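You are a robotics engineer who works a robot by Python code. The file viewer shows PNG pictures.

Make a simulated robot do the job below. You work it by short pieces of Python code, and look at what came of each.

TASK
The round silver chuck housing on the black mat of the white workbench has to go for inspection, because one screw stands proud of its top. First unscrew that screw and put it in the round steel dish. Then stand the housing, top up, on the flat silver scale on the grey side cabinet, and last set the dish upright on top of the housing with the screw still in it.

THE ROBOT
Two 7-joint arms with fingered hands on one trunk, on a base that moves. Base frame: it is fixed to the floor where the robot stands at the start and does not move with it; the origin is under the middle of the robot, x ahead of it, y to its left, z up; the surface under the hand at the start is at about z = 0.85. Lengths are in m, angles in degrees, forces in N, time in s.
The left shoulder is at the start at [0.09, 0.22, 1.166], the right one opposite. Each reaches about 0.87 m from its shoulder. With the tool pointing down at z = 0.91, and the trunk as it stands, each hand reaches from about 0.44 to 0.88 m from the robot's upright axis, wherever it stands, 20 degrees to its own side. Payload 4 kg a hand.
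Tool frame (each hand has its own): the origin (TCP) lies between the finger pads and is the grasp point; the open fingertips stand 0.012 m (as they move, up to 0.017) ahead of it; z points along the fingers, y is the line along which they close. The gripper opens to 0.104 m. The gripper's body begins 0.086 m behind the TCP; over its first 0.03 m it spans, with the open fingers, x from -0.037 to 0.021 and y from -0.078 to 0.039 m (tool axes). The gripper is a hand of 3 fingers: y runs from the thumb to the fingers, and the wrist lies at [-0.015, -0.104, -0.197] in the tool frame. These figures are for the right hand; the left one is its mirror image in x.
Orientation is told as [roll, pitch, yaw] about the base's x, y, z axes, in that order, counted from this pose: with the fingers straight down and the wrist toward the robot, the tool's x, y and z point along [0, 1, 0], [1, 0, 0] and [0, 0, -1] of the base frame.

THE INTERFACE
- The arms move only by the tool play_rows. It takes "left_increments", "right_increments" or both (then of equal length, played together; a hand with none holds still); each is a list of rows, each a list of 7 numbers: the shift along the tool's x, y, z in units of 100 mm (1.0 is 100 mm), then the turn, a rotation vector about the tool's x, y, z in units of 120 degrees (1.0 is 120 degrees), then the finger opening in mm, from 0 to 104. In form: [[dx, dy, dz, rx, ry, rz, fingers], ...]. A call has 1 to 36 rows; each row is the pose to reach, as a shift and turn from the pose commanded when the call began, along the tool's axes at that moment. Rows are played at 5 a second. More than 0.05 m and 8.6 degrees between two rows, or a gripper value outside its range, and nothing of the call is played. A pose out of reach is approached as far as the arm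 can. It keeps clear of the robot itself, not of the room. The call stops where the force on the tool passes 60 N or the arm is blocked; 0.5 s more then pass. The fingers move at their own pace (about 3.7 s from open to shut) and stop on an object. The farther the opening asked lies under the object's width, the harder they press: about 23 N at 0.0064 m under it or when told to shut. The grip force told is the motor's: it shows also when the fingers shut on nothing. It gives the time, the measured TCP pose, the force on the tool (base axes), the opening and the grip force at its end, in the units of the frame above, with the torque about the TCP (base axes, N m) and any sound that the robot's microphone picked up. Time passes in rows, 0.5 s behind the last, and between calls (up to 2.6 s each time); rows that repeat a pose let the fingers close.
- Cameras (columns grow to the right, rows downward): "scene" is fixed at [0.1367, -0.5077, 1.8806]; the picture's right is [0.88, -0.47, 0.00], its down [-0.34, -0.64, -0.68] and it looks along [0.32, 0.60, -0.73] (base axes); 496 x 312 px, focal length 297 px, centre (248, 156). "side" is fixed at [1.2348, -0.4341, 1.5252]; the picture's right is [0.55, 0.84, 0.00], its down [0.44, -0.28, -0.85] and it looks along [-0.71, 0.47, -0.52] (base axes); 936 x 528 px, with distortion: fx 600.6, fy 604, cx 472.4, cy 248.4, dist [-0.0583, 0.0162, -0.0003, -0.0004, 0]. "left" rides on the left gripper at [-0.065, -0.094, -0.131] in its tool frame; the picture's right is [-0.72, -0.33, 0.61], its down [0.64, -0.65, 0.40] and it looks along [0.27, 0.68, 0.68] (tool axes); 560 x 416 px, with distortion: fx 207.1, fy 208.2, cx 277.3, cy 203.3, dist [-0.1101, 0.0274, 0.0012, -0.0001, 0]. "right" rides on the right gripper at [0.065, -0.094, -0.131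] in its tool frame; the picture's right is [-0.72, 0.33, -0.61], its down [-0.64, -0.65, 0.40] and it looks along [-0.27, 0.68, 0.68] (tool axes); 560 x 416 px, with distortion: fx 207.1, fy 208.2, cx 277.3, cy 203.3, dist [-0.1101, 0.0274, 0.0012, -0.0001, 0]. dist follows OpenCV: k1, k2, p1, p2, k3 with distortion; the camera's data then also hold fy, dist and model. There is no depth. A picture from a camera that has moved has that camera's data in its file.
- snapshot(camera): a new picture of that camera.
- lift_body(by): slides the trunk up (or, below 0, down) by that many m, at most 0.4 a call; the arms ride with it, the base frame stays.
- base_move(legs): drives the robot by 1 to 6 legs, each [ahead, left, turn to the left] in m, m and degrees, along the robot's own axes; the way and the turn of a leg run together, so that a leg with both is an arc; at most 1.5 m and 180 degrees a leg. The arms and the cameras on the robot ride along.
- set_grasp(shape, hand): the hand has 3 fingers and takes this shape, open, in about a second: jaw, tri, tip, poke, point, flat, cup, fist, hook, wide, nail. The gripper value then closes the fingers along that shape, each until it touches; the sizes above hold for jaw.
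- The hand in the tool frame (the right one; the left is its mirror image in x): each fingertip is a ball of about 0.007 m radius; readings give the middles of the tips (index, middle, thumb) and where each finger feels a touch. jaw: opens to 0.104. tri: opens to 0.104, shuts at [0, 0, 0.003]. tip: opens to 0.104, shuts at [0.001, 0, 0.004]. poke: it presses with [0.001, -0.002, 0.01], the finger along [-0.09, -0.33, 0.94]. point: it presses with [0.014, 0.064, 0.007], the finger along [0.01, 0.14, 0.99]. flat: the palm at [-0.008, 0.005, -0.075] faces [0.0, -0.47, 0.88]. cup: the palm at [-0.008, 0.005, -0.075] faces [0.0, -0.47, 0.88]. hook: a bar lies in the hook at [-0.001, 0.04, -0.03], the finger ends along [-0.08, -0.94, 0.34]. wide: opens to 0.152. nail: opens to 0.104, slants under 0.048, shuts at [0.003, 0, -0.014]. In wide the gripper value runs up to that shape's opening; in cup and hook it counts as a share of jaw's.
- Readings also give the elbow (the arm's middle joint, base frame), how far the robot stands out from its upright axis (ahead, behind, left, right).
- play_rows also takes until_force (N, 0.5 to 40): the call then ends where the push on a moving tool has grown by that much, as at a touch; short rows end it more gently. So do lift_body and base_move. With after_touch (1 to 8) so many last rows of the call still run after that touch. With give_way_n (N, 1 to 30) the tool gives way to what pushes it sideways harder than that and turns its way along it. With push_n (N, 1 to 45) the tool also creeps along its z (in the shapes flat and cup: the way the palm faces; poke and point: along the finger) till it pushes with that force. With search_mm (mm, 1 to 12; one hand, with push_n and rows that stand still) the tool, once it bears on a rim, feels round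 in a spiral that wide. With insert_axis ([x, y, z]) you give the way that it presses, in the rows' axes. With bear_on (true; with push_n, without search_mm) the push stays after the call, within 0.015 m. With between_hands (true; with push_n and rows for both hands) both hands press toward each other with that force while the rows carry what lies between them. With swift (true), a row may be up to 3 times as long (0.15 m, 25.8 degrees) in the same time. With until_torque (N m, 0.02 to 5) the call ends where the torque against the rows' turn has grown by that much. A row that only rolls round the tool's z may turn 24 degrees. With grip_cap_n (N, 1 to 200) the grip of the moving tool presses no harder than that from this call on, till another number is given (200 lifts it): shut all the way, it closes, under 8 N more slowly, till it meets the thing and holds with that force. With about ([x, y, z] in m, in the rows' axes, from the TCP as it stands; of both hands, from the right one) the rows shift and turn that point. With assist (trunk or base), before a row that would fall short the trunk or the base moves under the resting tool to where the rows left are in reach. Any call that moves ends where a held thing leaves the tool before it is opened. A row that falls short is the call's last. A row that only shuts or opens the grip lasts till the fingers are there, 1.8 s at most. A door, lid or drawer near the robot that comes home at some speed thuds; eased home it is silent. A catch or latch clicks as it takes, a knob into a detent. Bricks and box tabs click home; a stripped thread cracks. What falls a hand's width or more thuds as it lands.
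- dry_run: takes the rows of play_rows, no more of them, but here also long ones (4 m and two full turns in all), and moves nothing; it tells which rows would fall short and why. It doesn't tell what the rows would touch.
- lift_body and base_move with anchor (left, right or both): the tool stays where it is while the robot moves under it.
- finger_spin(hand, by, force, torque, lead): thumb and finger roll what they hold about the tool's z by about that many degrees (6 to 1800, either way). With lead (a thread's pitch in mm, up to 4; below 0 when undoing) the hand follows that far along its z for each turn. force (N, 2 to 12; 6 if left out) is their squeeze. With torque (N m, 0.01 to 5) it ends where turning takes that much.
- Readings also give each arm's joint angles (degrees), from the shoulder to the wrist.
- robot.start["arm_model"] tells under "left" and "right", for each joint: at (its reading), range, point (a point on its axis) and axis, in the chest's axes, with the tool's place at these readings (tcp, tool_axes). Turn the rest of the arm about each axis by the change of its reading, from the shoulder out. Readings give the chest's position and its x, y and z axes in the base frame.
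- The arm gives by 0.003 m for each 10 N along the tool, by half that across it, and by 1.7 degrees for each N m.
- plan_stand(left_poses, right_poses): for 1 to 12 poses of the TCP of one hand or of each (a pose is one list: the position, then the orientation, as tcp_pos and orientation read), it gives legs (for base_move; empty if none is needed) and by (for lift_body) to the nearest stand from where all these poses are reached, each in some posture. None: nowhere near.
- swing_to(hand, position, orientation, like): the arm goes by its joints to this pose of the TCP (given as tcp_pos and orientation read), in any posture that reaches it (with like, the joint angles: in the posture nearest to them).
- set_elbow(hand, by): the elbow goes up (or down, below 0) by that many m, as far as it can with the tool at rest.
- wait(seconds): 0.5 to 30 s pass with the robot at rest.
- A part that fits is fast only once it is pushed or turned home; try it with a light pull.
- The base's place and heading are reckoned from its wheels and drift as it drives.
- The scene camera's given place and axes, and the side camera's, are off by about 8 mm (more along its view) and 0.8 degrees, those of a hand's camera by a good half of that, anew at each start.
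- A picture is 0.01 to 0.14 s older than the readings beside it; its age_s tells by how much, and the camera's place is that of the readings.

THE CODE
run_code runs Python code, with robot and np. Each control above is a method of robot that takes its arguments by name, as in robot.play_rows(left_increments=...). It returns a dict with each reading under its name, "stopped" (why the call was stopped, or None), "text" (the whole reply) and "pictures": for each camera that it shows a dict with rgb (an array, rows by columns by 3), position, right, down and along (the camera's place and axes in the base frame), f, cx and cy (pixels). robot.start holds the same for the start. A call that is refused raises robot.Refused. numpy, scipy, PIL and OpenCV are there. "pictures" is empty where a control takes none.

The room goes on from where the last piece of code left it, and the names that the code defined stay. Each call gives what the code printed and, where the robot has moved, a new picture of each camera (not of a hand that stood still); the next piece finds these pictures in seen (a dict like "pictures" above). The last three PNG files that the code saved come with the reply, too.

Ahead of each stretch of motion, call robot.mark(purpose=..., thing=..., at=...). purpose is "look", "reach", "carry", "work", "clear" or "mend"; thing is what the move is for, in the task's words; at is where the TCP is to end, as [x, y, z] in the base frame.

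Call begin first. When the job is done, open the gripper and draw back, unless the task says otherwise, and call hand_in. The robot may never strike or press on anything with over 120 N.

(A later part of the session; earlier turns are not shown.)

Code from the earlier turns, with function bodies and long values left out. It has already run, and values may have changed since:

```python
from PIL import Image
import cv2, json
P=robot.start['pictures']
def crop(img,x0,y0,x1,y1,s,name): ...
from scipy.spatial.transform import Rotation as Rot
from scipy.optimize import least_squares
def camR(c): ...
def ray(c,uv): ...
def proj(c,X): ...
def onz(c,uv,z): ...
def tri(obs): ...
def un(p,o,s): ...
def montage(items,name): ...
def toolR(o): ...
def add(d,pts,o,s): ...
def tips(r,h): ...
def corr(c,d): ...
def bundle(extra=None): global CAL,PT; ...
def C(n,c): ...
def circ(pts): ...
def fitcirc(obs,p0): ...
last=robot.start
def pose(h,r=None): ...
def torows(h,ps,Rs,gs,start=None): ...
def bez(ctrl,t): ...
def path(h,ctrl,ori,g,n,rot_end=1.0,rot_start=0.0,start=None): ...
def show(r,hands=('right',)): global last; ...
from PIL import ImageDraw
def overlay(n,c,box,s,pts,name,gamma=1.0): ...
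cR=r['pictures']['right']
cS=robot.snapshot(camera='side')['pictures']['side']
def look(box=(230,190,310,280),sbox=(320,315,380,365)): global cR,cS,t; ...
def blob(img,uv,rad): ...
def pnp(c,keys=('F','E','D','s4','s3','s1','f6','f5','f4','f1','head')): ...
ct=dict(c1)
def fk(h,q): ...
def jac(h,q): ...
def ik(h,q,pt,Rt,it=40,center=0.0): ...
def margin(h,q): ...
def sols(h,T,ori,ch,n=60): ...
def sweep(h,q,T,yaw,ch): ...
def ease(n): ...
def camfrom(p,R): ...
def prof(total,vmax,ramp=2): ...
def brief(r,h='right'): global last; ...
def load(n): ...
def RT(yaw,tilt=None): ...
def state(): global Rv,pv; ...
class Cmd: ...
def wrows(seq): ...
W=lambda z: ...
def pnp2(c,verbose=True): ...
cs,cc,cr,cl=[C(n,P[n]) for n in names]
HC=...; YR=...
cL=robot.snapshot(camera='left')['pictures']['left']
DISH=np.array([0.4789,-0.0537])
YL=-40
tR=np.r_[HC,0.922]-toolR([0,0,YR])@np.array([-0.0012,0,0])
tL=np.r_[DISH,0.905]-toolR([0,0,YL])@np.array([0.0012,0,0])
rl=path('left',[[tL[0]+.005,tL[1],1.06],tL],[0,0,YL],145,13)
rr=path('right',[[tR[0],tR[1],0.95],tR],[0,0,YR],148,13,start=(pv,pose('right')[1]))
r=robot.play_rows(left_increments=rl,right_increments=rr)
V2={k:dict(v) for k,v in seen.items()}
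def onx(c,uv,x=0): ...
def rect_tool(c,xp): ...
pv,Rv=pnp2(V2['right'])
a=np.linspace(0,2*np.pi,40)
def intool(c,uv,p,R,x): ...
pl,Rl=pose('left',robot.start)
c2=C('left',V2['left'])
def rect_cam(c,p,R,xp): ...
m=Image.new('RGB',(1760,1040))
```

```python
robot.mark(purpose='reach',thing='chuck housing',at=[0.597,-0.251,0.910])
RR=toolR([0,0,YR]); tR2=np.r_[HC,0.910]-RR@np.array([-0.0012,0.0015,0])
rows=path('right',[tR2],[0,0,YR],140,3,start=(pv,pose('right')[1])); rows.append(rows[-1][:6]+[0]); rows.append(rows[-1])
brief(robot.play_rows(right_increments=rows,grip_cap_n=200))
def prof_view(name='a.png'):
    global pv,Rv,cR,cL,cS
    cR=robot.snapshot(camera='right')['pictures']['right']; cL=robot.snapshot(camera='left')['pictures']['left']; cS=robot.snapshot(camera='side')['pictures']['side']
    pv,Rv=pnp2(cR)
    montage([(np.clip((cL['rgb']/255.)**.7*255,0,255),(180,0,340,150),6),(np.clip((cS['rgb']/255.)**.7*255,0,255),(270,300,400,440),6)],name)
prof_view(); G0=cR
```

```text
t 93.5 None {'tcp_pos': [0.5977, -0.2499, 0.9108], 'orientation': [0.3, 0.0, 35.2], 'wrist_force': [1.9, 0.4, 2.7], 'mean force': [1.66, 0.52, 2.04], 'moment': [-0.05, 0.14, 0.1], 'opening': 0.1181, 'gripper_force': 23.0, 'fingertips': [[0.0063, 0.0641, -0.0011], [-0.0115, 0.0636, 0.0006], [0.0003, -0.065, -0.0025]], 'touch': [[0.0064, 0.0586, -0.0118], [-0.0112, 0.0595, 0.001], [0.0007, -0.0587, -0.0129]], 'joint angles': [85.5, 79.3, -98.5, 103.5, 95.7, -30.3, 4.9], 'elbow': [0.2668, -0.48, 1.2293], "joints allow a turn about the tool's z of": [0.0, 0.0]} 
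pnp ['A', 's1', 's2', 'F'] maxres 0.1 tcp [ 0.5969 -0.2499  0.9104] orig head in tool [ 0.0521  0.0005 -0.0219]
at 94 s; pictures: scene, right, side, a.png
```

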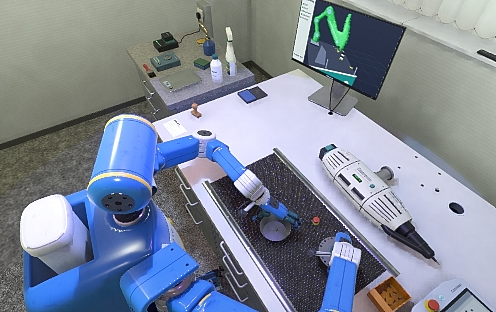

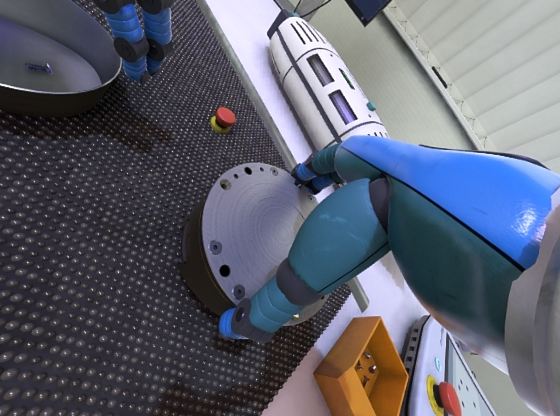

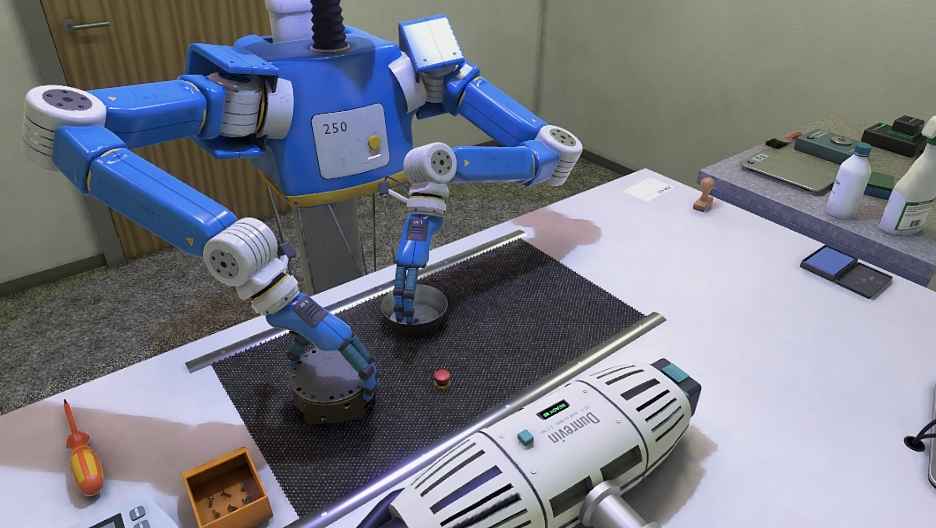

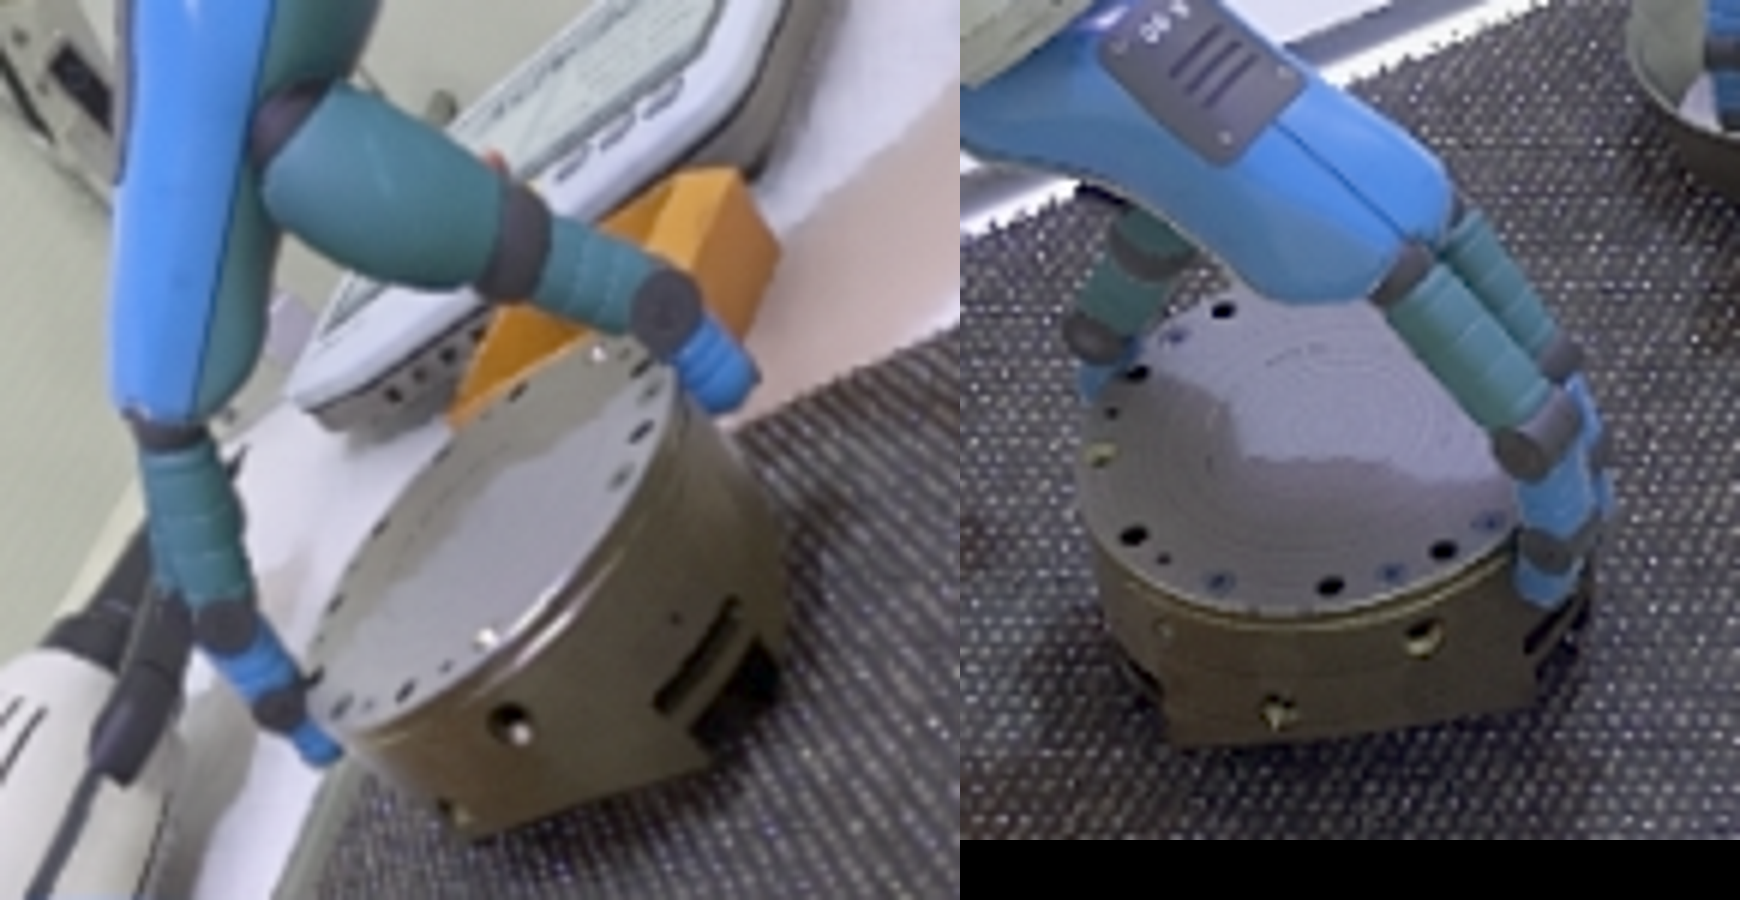

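```python
robot.mark(purpose='carry',thing='chuck housing',at=[0.597,-0.25,0.93])
rows=[[0,0,-z,0,0,0,0] for z in (.02,.06,.11,.16,.20)]
brief(robot.play_rows(right_increments=rows))
HO=[blob(G0['rgb'],u,r_) for u,r_ in (((248,171),6),((225,271),8),((263,170),3),((215,247),3))]
def slip():
    global cR
    cR=robot.snapshot(camera='right')['pictures']['right']
    print('hole shift px',[np.round(blob(cR['rgb'],blob(cR['rgb'],u,r_+3),r_)-u,2) for u,r_ in zip(HO,(6,8,3,3))])
slip()
cL=robot.snapshot(camera='left')['pictures']['left']; cS=robot.snapshot(camera='side')['pictures']['side']
montage([(np.clip((cL['rgb']/255.)**.7*255,0,255),(180,0,340,150),6),(np.clip((cS['rgb']/255.)**.7*255,0,255),(270,300,400,440),6)],'a.png')
```

```text
t 95.8 None {'tcp_pos': [0.5972, -0.2504, 0.9294], 'orientation': [0.5, 0.0, 35.1], 'wrist_force': [0.0, -0.3, -13.7], 'moment': [0.03, 0.04, 0.0], 'opening': 0.1167, 'gripper_force': 22.8, 'fingertips': [[0.0063, 0.0641, -0.0011], [-0.0116, 0.0632, 0.0022], [0.0012, -0.065, -0.0006]], 'touch': [[0.0068, 0.0594, -0.0115], [-0.0102, 0.0604, 0.0018], [0.0014, -0.0588, -0.0105]], 'joint angles': [86.9, 80.7, -97.0, 104.6, 96.8, -32.7, 4.9], 'elbow': [0.2589, -0.4842, 1.239], "joints allow a turn about the tool's z of": [0.0, -160.0]} 
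hole shift px [array([-0.75,  0.37]), array([-2.07,  0.21]), array([-0.61,  0.26]), array([-1.66,  0.16])]
at 96 s; pictures: scene, right, side, a.png
```

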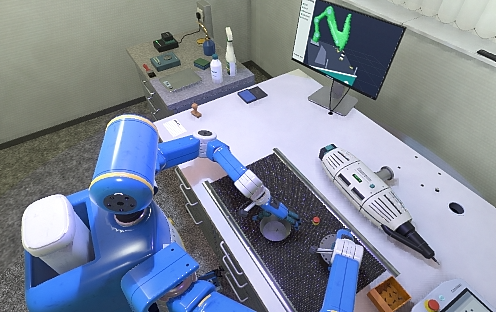

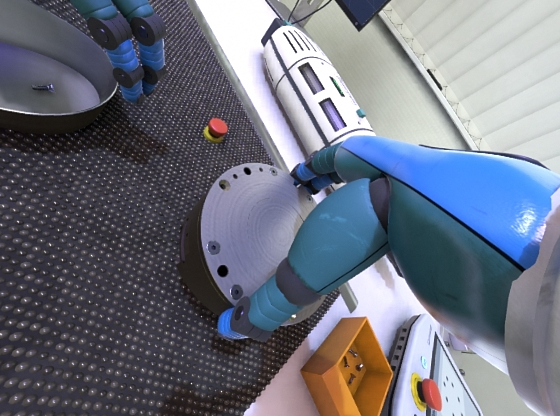

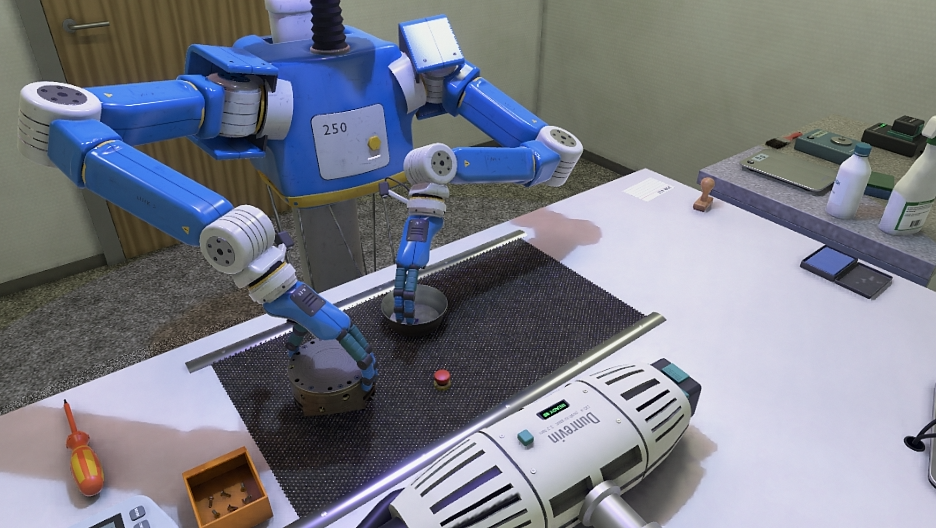

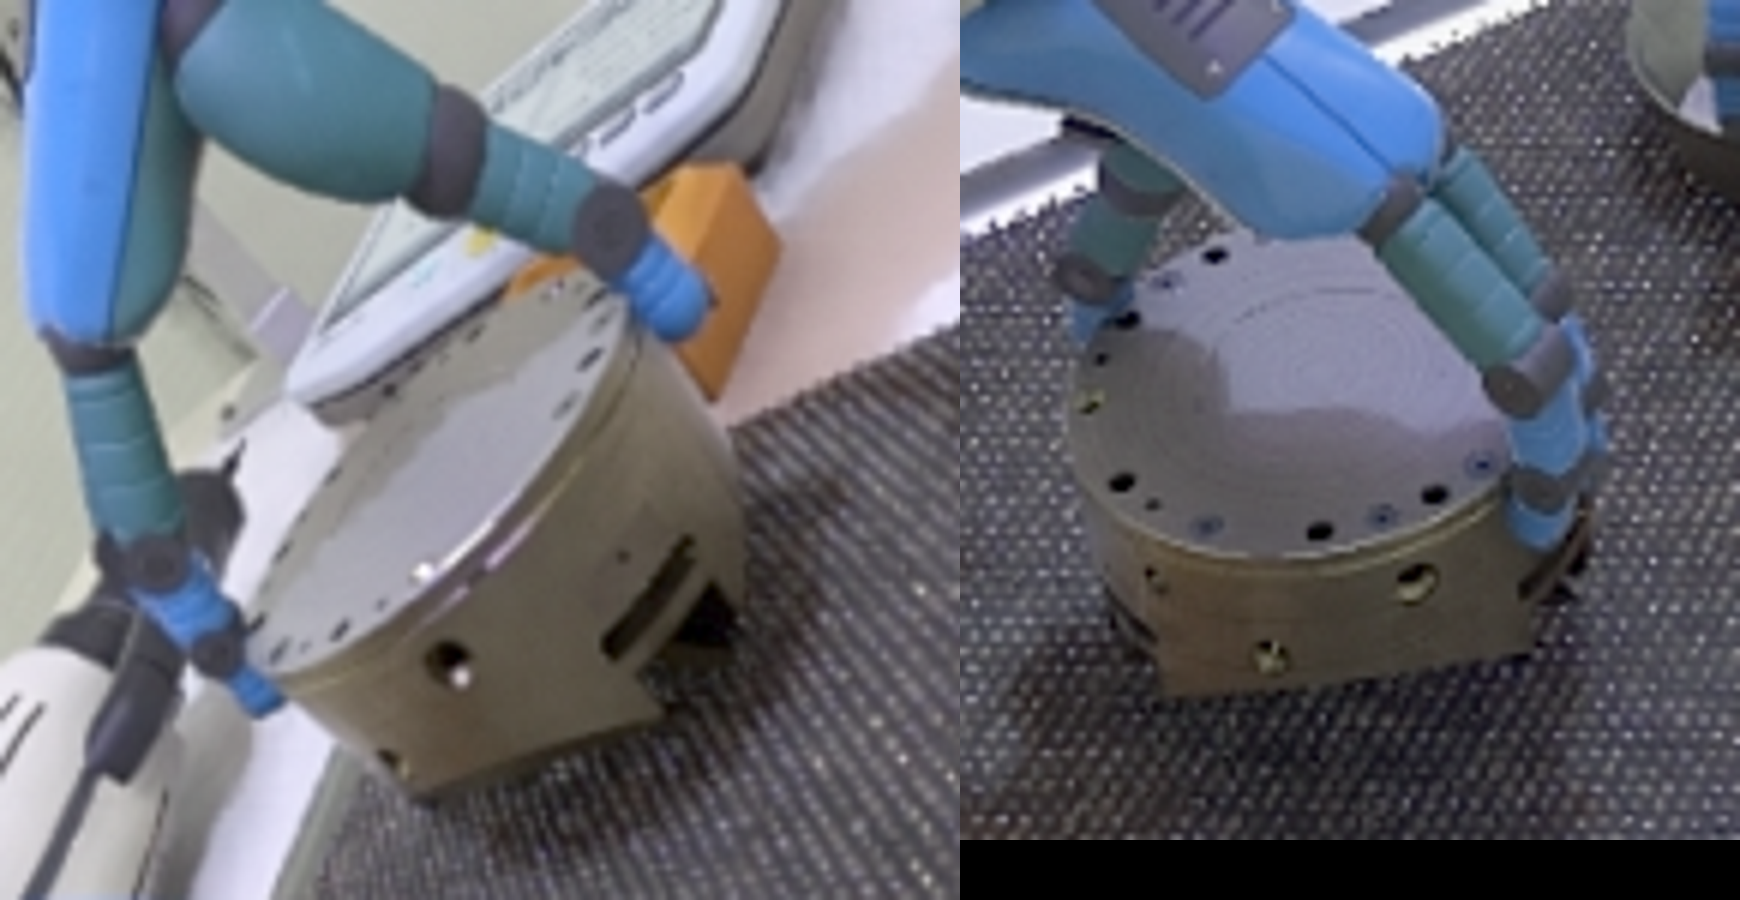

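```python
c2=C('left',V2['left'])
o=[un(p,(225,40),5) for p in [(425,742),(658,1010),(560,795),(112,1030),(230,820),(560,1290),(430,1378),(630,1165)]]
dl,_=circ([onz(c2,u,.8889) for u in o]); print('dish in left cam',dl)
DL=(dl[:2]+DISH)/2
robot.mark(purpose='reach',thing='steel dish',at=[0.478,-0.054,0.875])
tL2=np.r_[DL,0.875]-toolR([0,0,YL])@np.array([0.0012,0.0005,0])
rows=path('left',[[tL2[0],tL2[1],0.895],tL2],[0,0,YL],138,5); rows.append(rows[-1][:6]+[0])
r=robot.play_rows(left_increments=rows); brief(r,'left'); brief(r); slip()
cL=robot.snapshot(camera='left')['pictures']['left']; cS=robot.snapshot(camera='side')['pictures']['side']; GL0=cL
montage([(cL['rgb'],(210,140,390,380),4),(np.clip((cS['rgb']/255.)**.7*255,0,255),(360,250,470,360),8)],'a.png')
```

```text
dish in left cam [ 0.4788 -0.0524  0.0583]
t 99.4 None {'tcp_pos': [0.4783, -0.0524, 0.8759], 'orientation': [-0.3, -0.1, -40.1], 'wrist_force': [-1.2, 1.3, 3.8], 'moment': [0.15, 0.17, -0.03], 'opening': 0.1103, 'gripper_force': 23.4, 'fingertips': [[-0.0058, 0.0642, -0.0009], [0.0107, 0.0575, 0.0046], [-0.0008, -0.0614, 0.001]], 'touch': [[-0.0071, 0.0594, -0.0127], [0.0103, 0.0529, 0.0021], [-0.0003, -0.0557, -0.0136]], 'joint angles': [55.6, 35.3, -60.4, 118.4, 41.0, -75.1, 46.7], 'elbow': [0.3525, 0.3393, 1.0257], "joints allow a turn about the tool's z of": [210.0, -120.0]} 
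t 99.4 None {'tcp_pos': [0.5969, -0.2503, 0.9296], 'orientation': [0.5, -0.1, 35.1], 'wrist_force': [-0.7, 0.7, -12.6], 'moment': [0.01, 0.02, -0.03], 'opening': 0.1143, 'gripper_force': 22.3, 'fingertips': [[0.0066, 0.0628, -0.0013], [-0.0104, 0.0623, 0.0026], [0.0015, -0.0663, -0.0025]], 'touch': [[0.0068, 0.0579, -0.0119], [-0.0102, 0.0584, 0.0027], [0.0013, -0.0596, -0.0103]], 'joint angles': [86.8, 80.7, -97.0, 104.5, 96.8, -32.6, 4.8], 'elbow': [0.2589, -0.4842, 1.239]} 
hole shift px [array([-1.7 ,  1.34]), array([-3.23,  1.68]), array([-0.71, -6.99]), array([-2.56,  1.62])]
at 99 s; pictures: scene, left, side, a.png
```

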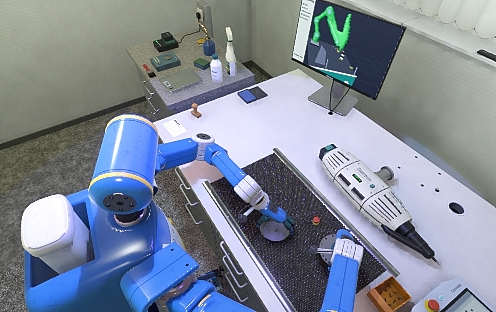

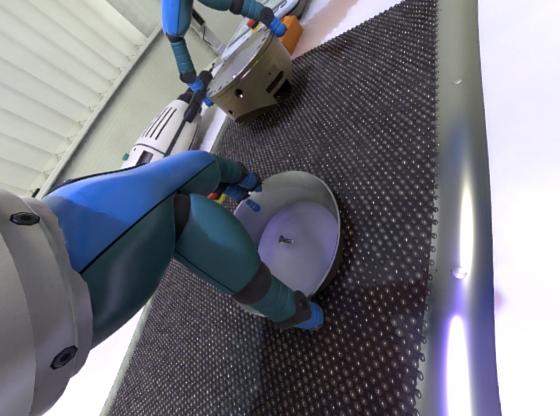

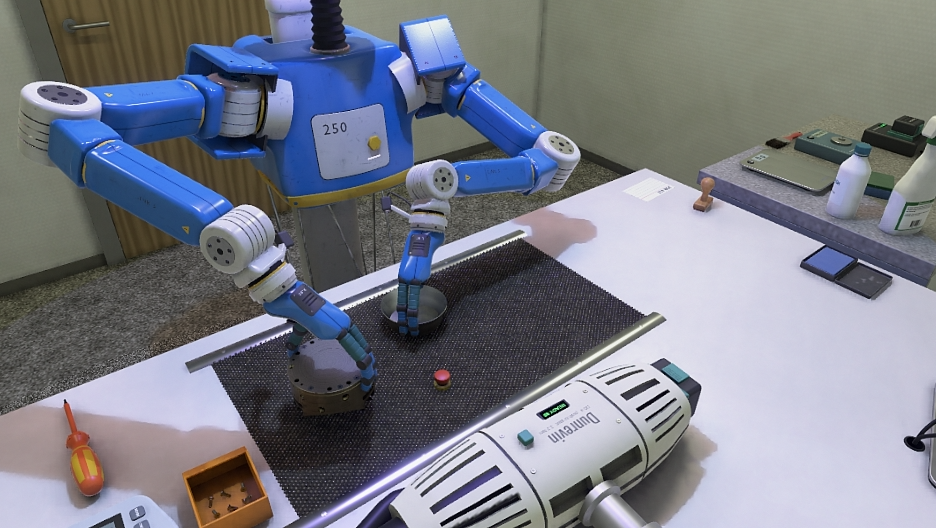

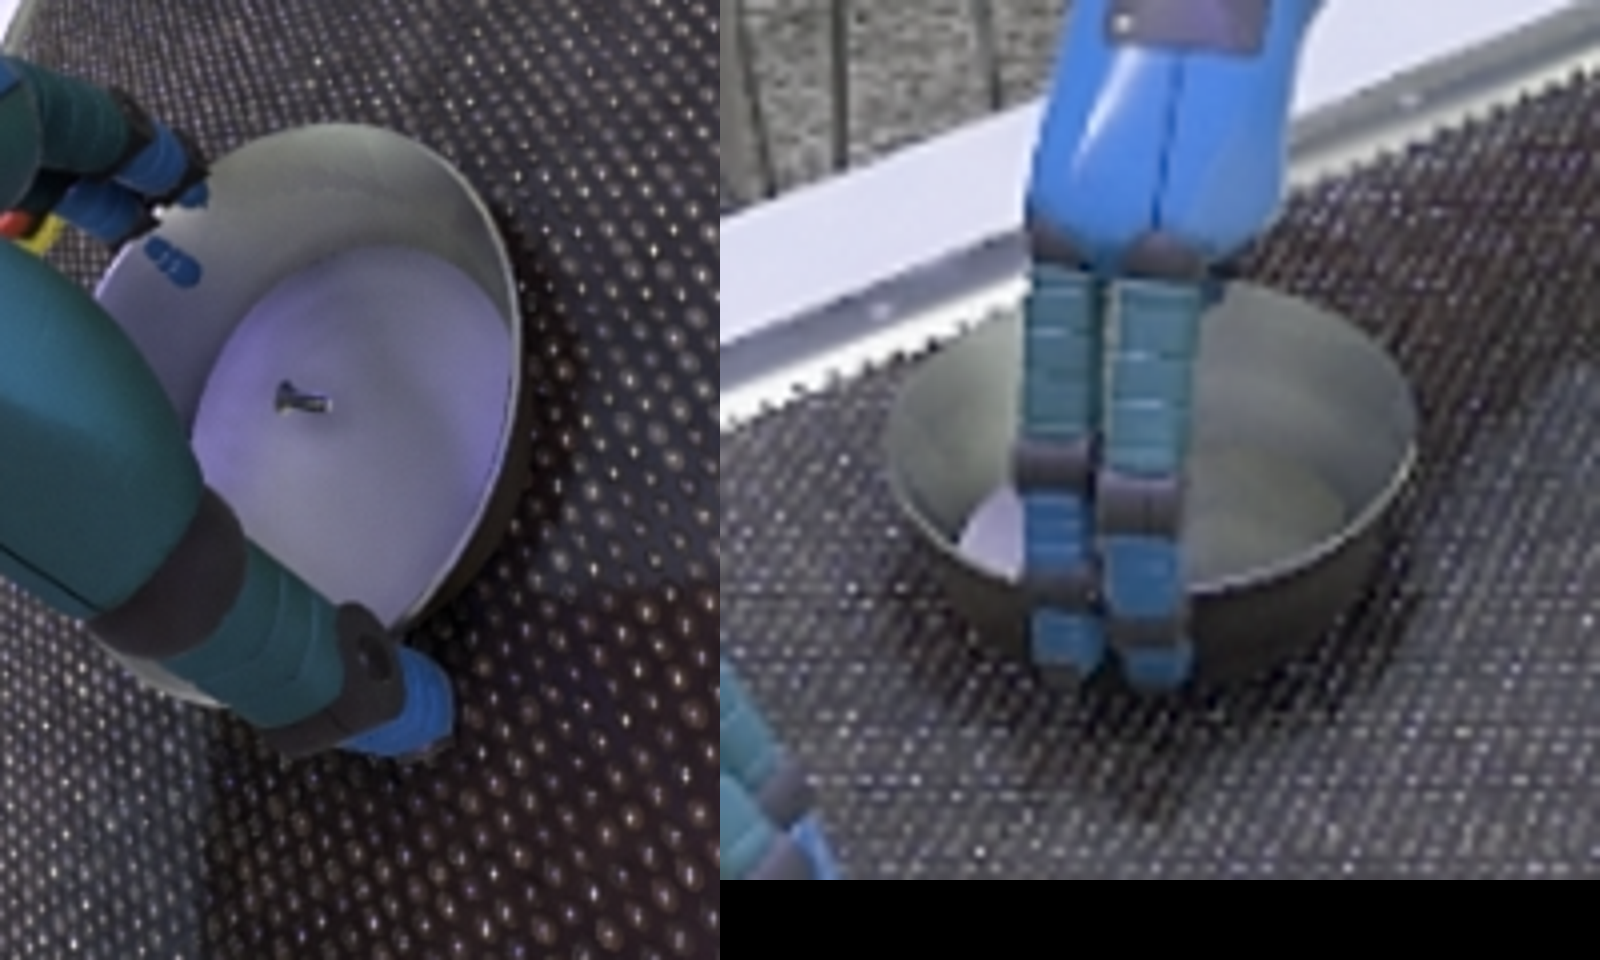

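```python
def hpose(c,prev=None):
    # housing pose in the right tool frame, from its holes
    ks=['A','s1','s2','F','f6','f5']; rad=dict(A=6,s1=3,s2=3,F=8,f6=3,f5=3)
    X=np.array([PT[k]-np.r_[HC,.9242] for k in ks]); Rg=toolR([0.3,0,35.2]); t0=Rg.T@(np.r_[HC,.9242]-np.array([0.5969,-0.2499,0.9104]))
    f=lambda d:proj(ct,(X@Rg)@Rot.from_rotvec(d[3:]).as_matrix().T+t0+d[:3])
    d0=np.zeros(6) if prev is None else prev
    uv=np.array([blob(c['rgb'],u,rad[k]) for k,u in zip(ks,f(d0))])
    s=least_squares(lambda d:np.r_[(f(d)-uv).ravel()/.15,(d-d0)/np.array([.002,.002,.003,.02,.02,.02])],d0,x_scale=.001,loss='soft_l1')
    print('top centre in tool',t0+s.x[:3],'rot',np.degrees(s.x[3:]).round(1),'res',np.abs(s.fun[:-6]*.15).max().round(2)); return s.x
hp=hpose(G0); hp=hpose(cR,np.array([0,-.0015,.0018,0,0,0]))
robot.mark(purpose='carry',thing='chuck housing and steel dish',at=[0.62,-0.17,1.005])
p,R=pose('right'); rr=path('right',[p+[0,0,.06],[0.62,-0.17,1.005]],None,0,11)
p,R=pose('left'); rl=path('left',[p+[0,0,.07],p+[0,.05,.135],[0.53,0.14,1.012]],None,0,11)
r=robot.play_rows(left_increments=rl,right_increments=rr); brief(r); brief(r,'left')
cR=robot.snapshot(camera='right')['pictures']['right']; hp=hpose(cR,hp); slip()
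cL=robot.snapshot(camera='left')['pictures']['left']
montage([(GL0['rgb'],(210,140,390,380),4),(cL['rgb'],(210,140,390,380),4)],'a.png'); print(last['stands out'])
```

```text
top centre in tool [-0.0014  0.001  -0.0138] rot [ 0.1 -0.1 -0.1] res 0.52
top centre in tool [-0.0009 -0.0007 -0.0121] rot [-0.   0.9  0.3] res 0.75
t 102.8 None {'tcp_pos': [0.6182, -0.1697, 1.0046], 'orientation': [0.5, -0.1, 35.1], 'wrist_force': [0.2, 0.6, -13.7], 'moment': [-0.02, -0.01, -0.05], 'opening': 0.1134, 'gripper_force': 23.0, 'fingertips': [[0.0055, 0.0631, 0.0003], [-0.0104, 0.0623, 0.0026], [0.0008, -0.0671, -0.0026]], 'touch': [[0.0069, 0.0581, -0.0112], [-0.0113, 0.0582, 0.0036], [0.0011, -0.0612, -0.0117]], 'joint angles': [97.1, 72.5, -94.9, 102.4, 96.6, -41.2, 15.7], 'elbow': [0.2948, -0.4472, 1.2654], "joints allow a turn about the tool's z of": [180.0, -120.0]} 
t 102.8 None {'tcp_pos': [0.5269, 0.1397, 1.0117], 'orientation': [-0.2, -0.3, -40.1], 'wrist_force': [-0.9, -0.2, -0.1], 'moment': [0.02, 0.02, 0.0], 'opening': 0.1016, 'gripper_force': 23.4, 'fingertips': [[-0.0068, 0.0651, -0.0016], [0.011, 0.0596, 0.0028], [0.0007, -0.0598, 0.001]], 'touch': [[-0.0069, 0.0598, -0.013], [0.0085, 0.0539, 0.0017], [-0.0004, -0.0526, -0.011]], 'joint angles': [52.6, 65.8, -34.8, 120.9, 76.2, -72.7, 21.7], 'elbow': [0.2806, 0.4771, 1.1127], "joints allow a turn about the tool's z of": [190.0, -150.0]} 
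top centre in tool [-0.0011 -0.0011 -0.0117] rot [0.1 1.1 0.3] res 0.89
hole shift px [array([-1.92,  1.93]), array([-3.39,  2.55]), array([-1.69,  1.97]), array([-2.54,  2.43])]
[0.693, 0.304, 0.55, 0.526]
at 103 s; pictures: scene, right, left, side, a.png
```

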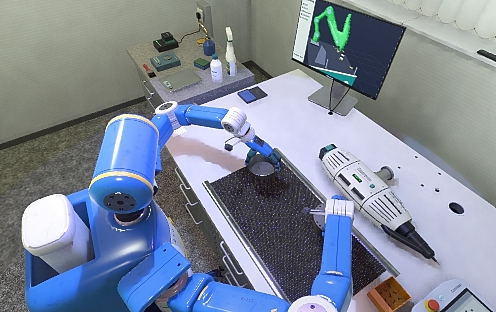

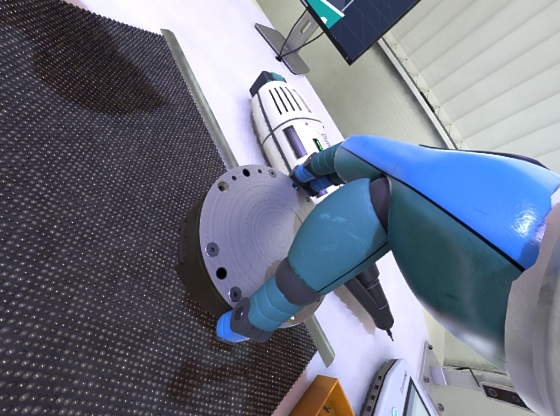

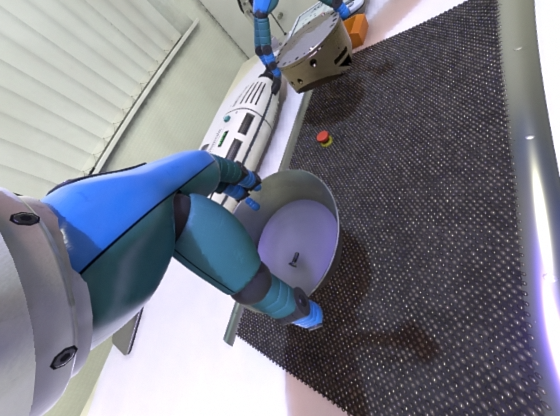

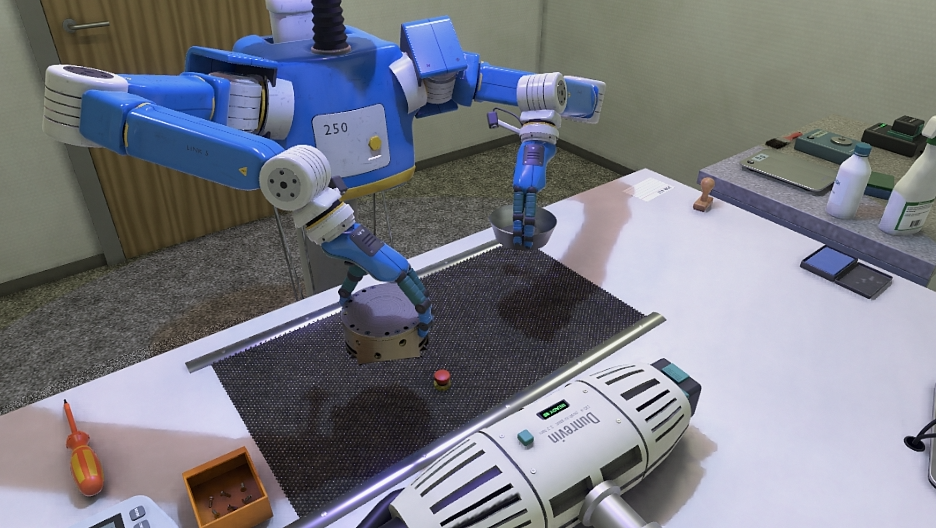

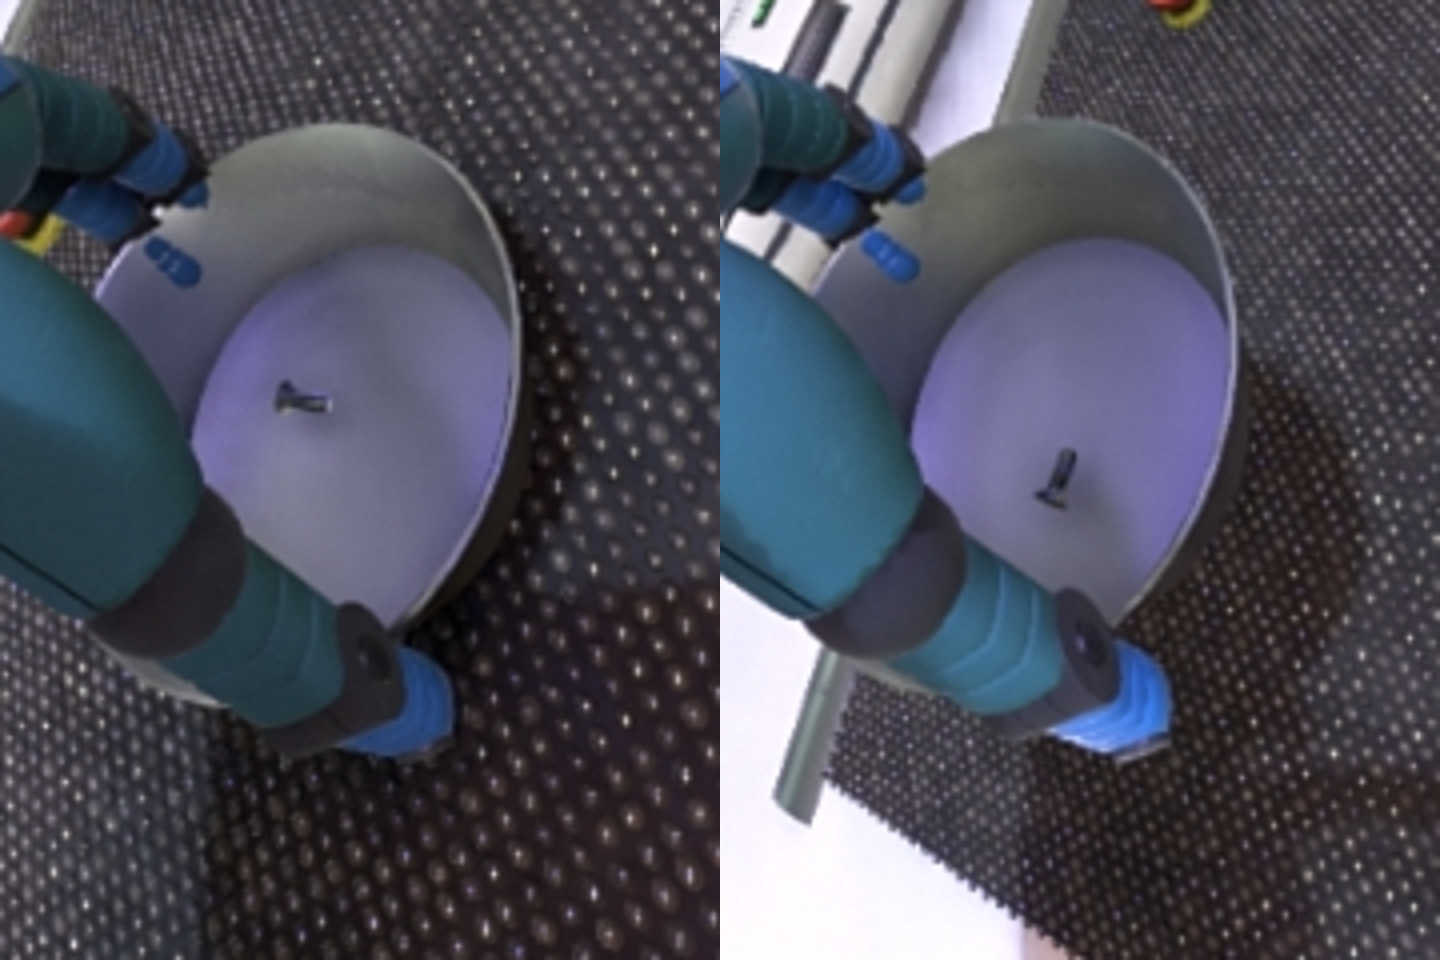

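```python
robot.mark(purpose='carry',thing='chuck housing and steel dish',at=[0.485,1.06,1.005])
r=robot.base_move(legs=[[-0.14,0.2,0],[0,1.03,0]]); show(r,('left','right'))
cR=robot.snapshot(camera='right')['pictures']['right']; hp=hpose(cR,hp)
cL=robot.snapshot(camera='left')['pictures']['left']; cS=robot.snapshot(camera='side')['pictures']['side']; cC=robot.snapshot(camera='scene')['pictures']['scene']
crop(cS['rgb'],686,20,936,250,5,'a.png'); crop(cC['rgb'],100,0,270,130,8,'b.png')
```

```text
t 109.8 stopped None
  left_tcp_pos [0.3992, 1.378, 1.0134]
  left_orientation [-0.3, -0.3, -40.2]
  left_wrist_force [-0.4, -0.3, -1.0]
  left_moment [-0.01, -0.01, 0.01]
  left_opening 0.1015
  left_gripper_force 23.3
  left_shape wide
  left_fingertips [[-0.0062, 0.0645, -0.0016], [0.0106, 0.0586, 0.0034], [-0.0004, -0.0599, 0.0009]]
  left_touch [[-0.0058, 0.059, -0.0133], [0.0087, 0.0544, 0.0017], [-0.0007, -0.0544, -0.0104]]
  left_joint angles [52.7, 65.7, -34.9, 121.0, 76.2, -72.8, 21.7]
  left_elbow [0.1513, 1.7123, 1.114]
  right_tcp_pos [0.4912, 1.0687, 1.0028]
  right_orientation [0.5, 0.0, 34.9]
  right_wrist_force [-0.2, -0.1, -14.1]
  right_moment [0.01, 0.02, -0.01]
  right_opening 0.1126
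  right_gripper_force 22.6
  right_shape wide
  right_fingertips [[0.0054, 0.0619, -0.0001], [-0.0108, 0.0619, 0.0038], [0.0008, -0.0671, -0.0026]]
  right_touch [[0.0074, 0.0569, -0.0109], [-0.0099, 0.0576, 0.0037], [0.0012, -0.0605, -0.0087]]
  right_joint angles [97.1, 72.5, -94.9, 102.3, 96.6, -41.2, 15.6]
  right_elbow [0.168, 0.7922, 1.2662]
  trunk travel left (down, up) [-0.564, 0.376]
  robot x, y, heading [-0.1258, 1.2377, -0.2]
  stands out [0.693, 0.346, 0.549, 0.527]
  chest position [-0.121, 1.2381, 1.1483]
  chest axes [[1.0, -0.0019, -0.0051], [0.0019, 1.0, 0.0016], [0.0051, -0.0016, 1.0]]
top centre in tool [-0.0016 -0.0013 -0.0106] rot [-1.2  1.5 -0.4] res 0.46
at 110 s; pictures: scene, right, left, side, a.png, b.png
```

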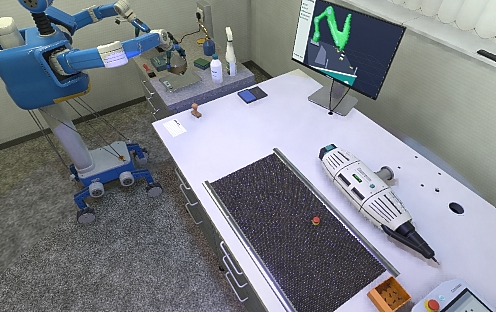

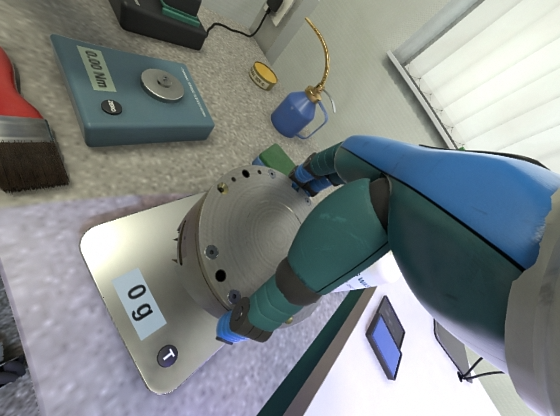

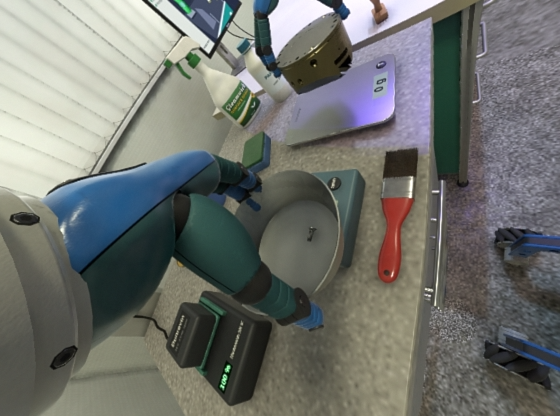

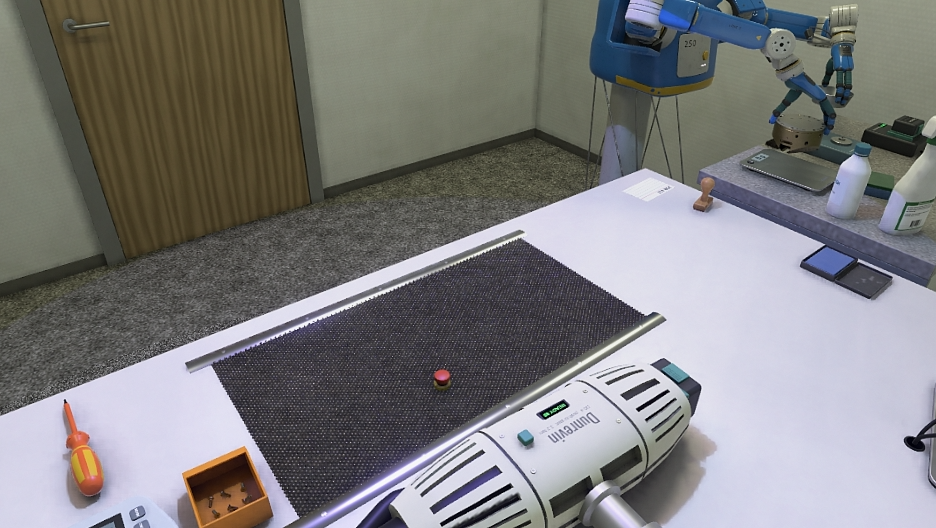

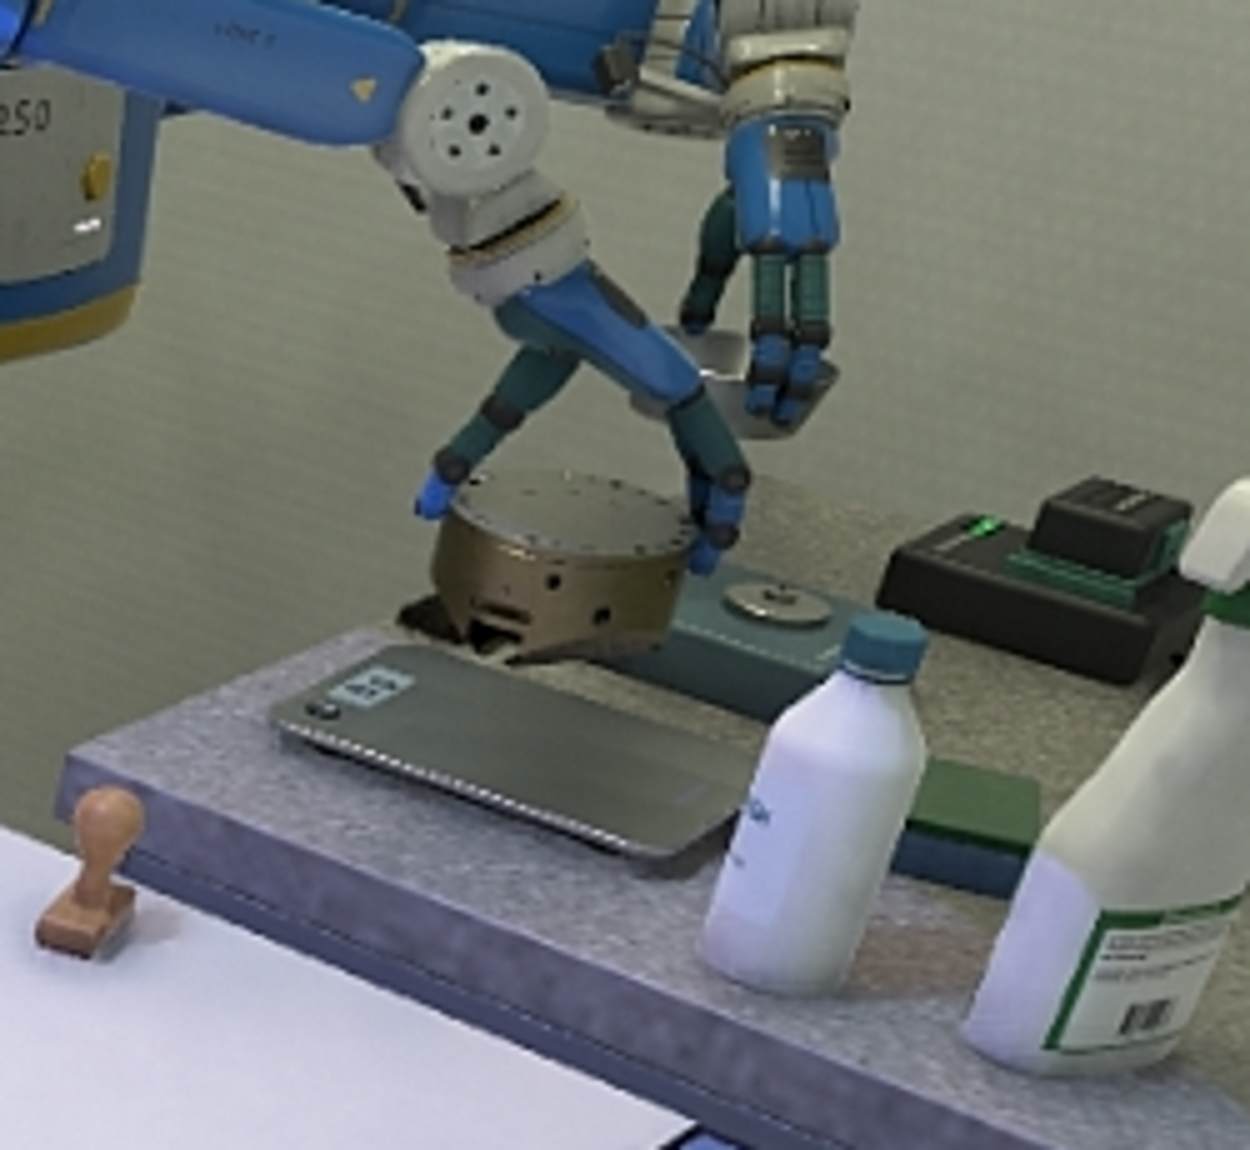

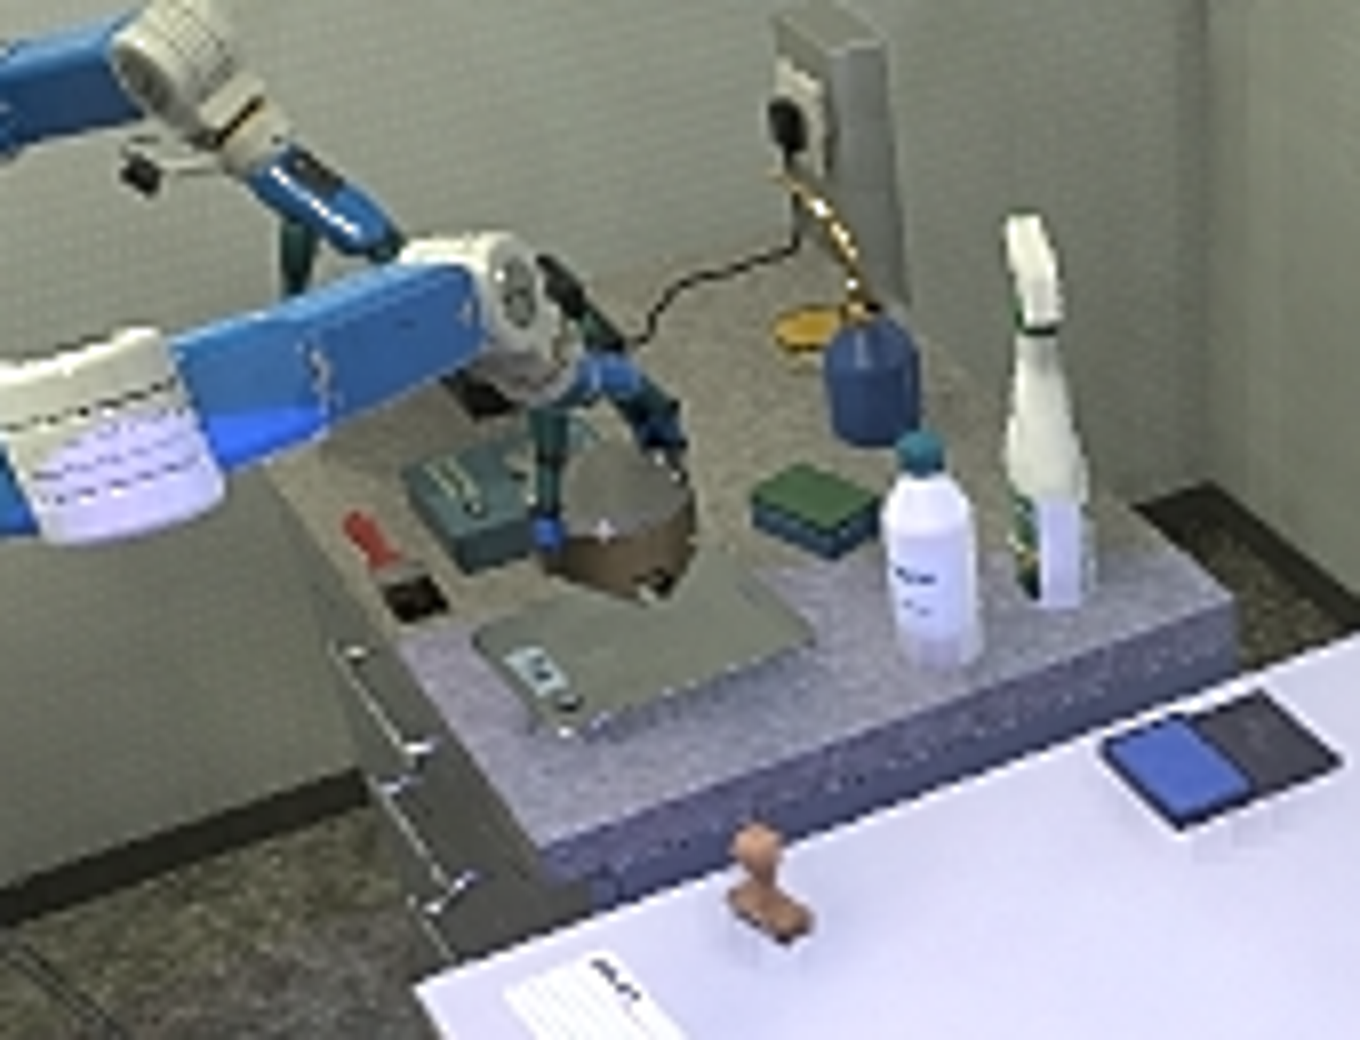

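```python
a_,b_=C('right',cR),C('left',cL)
print('T button',tri([(a_,(167,356)),(b_,(381,64.5))]))
print('display',tri([(a_,(138,302)),(b_,(379.5,86))]))
print('teal btn',tri([(a_,(111,107)),(b_,(335,183))]))
zs=0.888
print('left cam',[onz(b_,u,zs)[:2] for u in [(284,147),(396,121),(395,53)]])
print('right cam',[onz(a_,u,zs)[:2] for u in [(73,233),(160,405)]])
crop(cL['rgb'],240,0,440,170,6,'a.png'); crop(cR['rgb'],50,150,330,416,4,'b.png')
print('side view of tcp', tri([(cs,un((570,512),(686,20),5)),(cc,un((627,487),(100,0),8))]))
```

```text
T button (array([0.4174, 1.0079, 0.8876]), [array([-0.1,  0.1]), array([-0.1, -0. ])])
display (array([0.4106, 1.0638, 0.8856]), [array([ 0.8, -0.6]), array([ 0.4, -0.2])])
teal btn (array([0.4286, 1.2704, 0.9109]), [array([-0.3,  0.1]), array([-0.3, -0. ])])
left cam [array([0.5869, 1.1759]), array([0.3714, 1.1526]), array([0.3954, 0.988 ])]
right cam [array([0.3766, 1.1419]), array([0.4009, 0.9766])]
side view of tcp (array([0.4911, 1.0387, 1.0202]), [array([ 0.1, -0.1]), array([-0. ,  0.1])])
at 110 s; pictures: a.png, b.png
```

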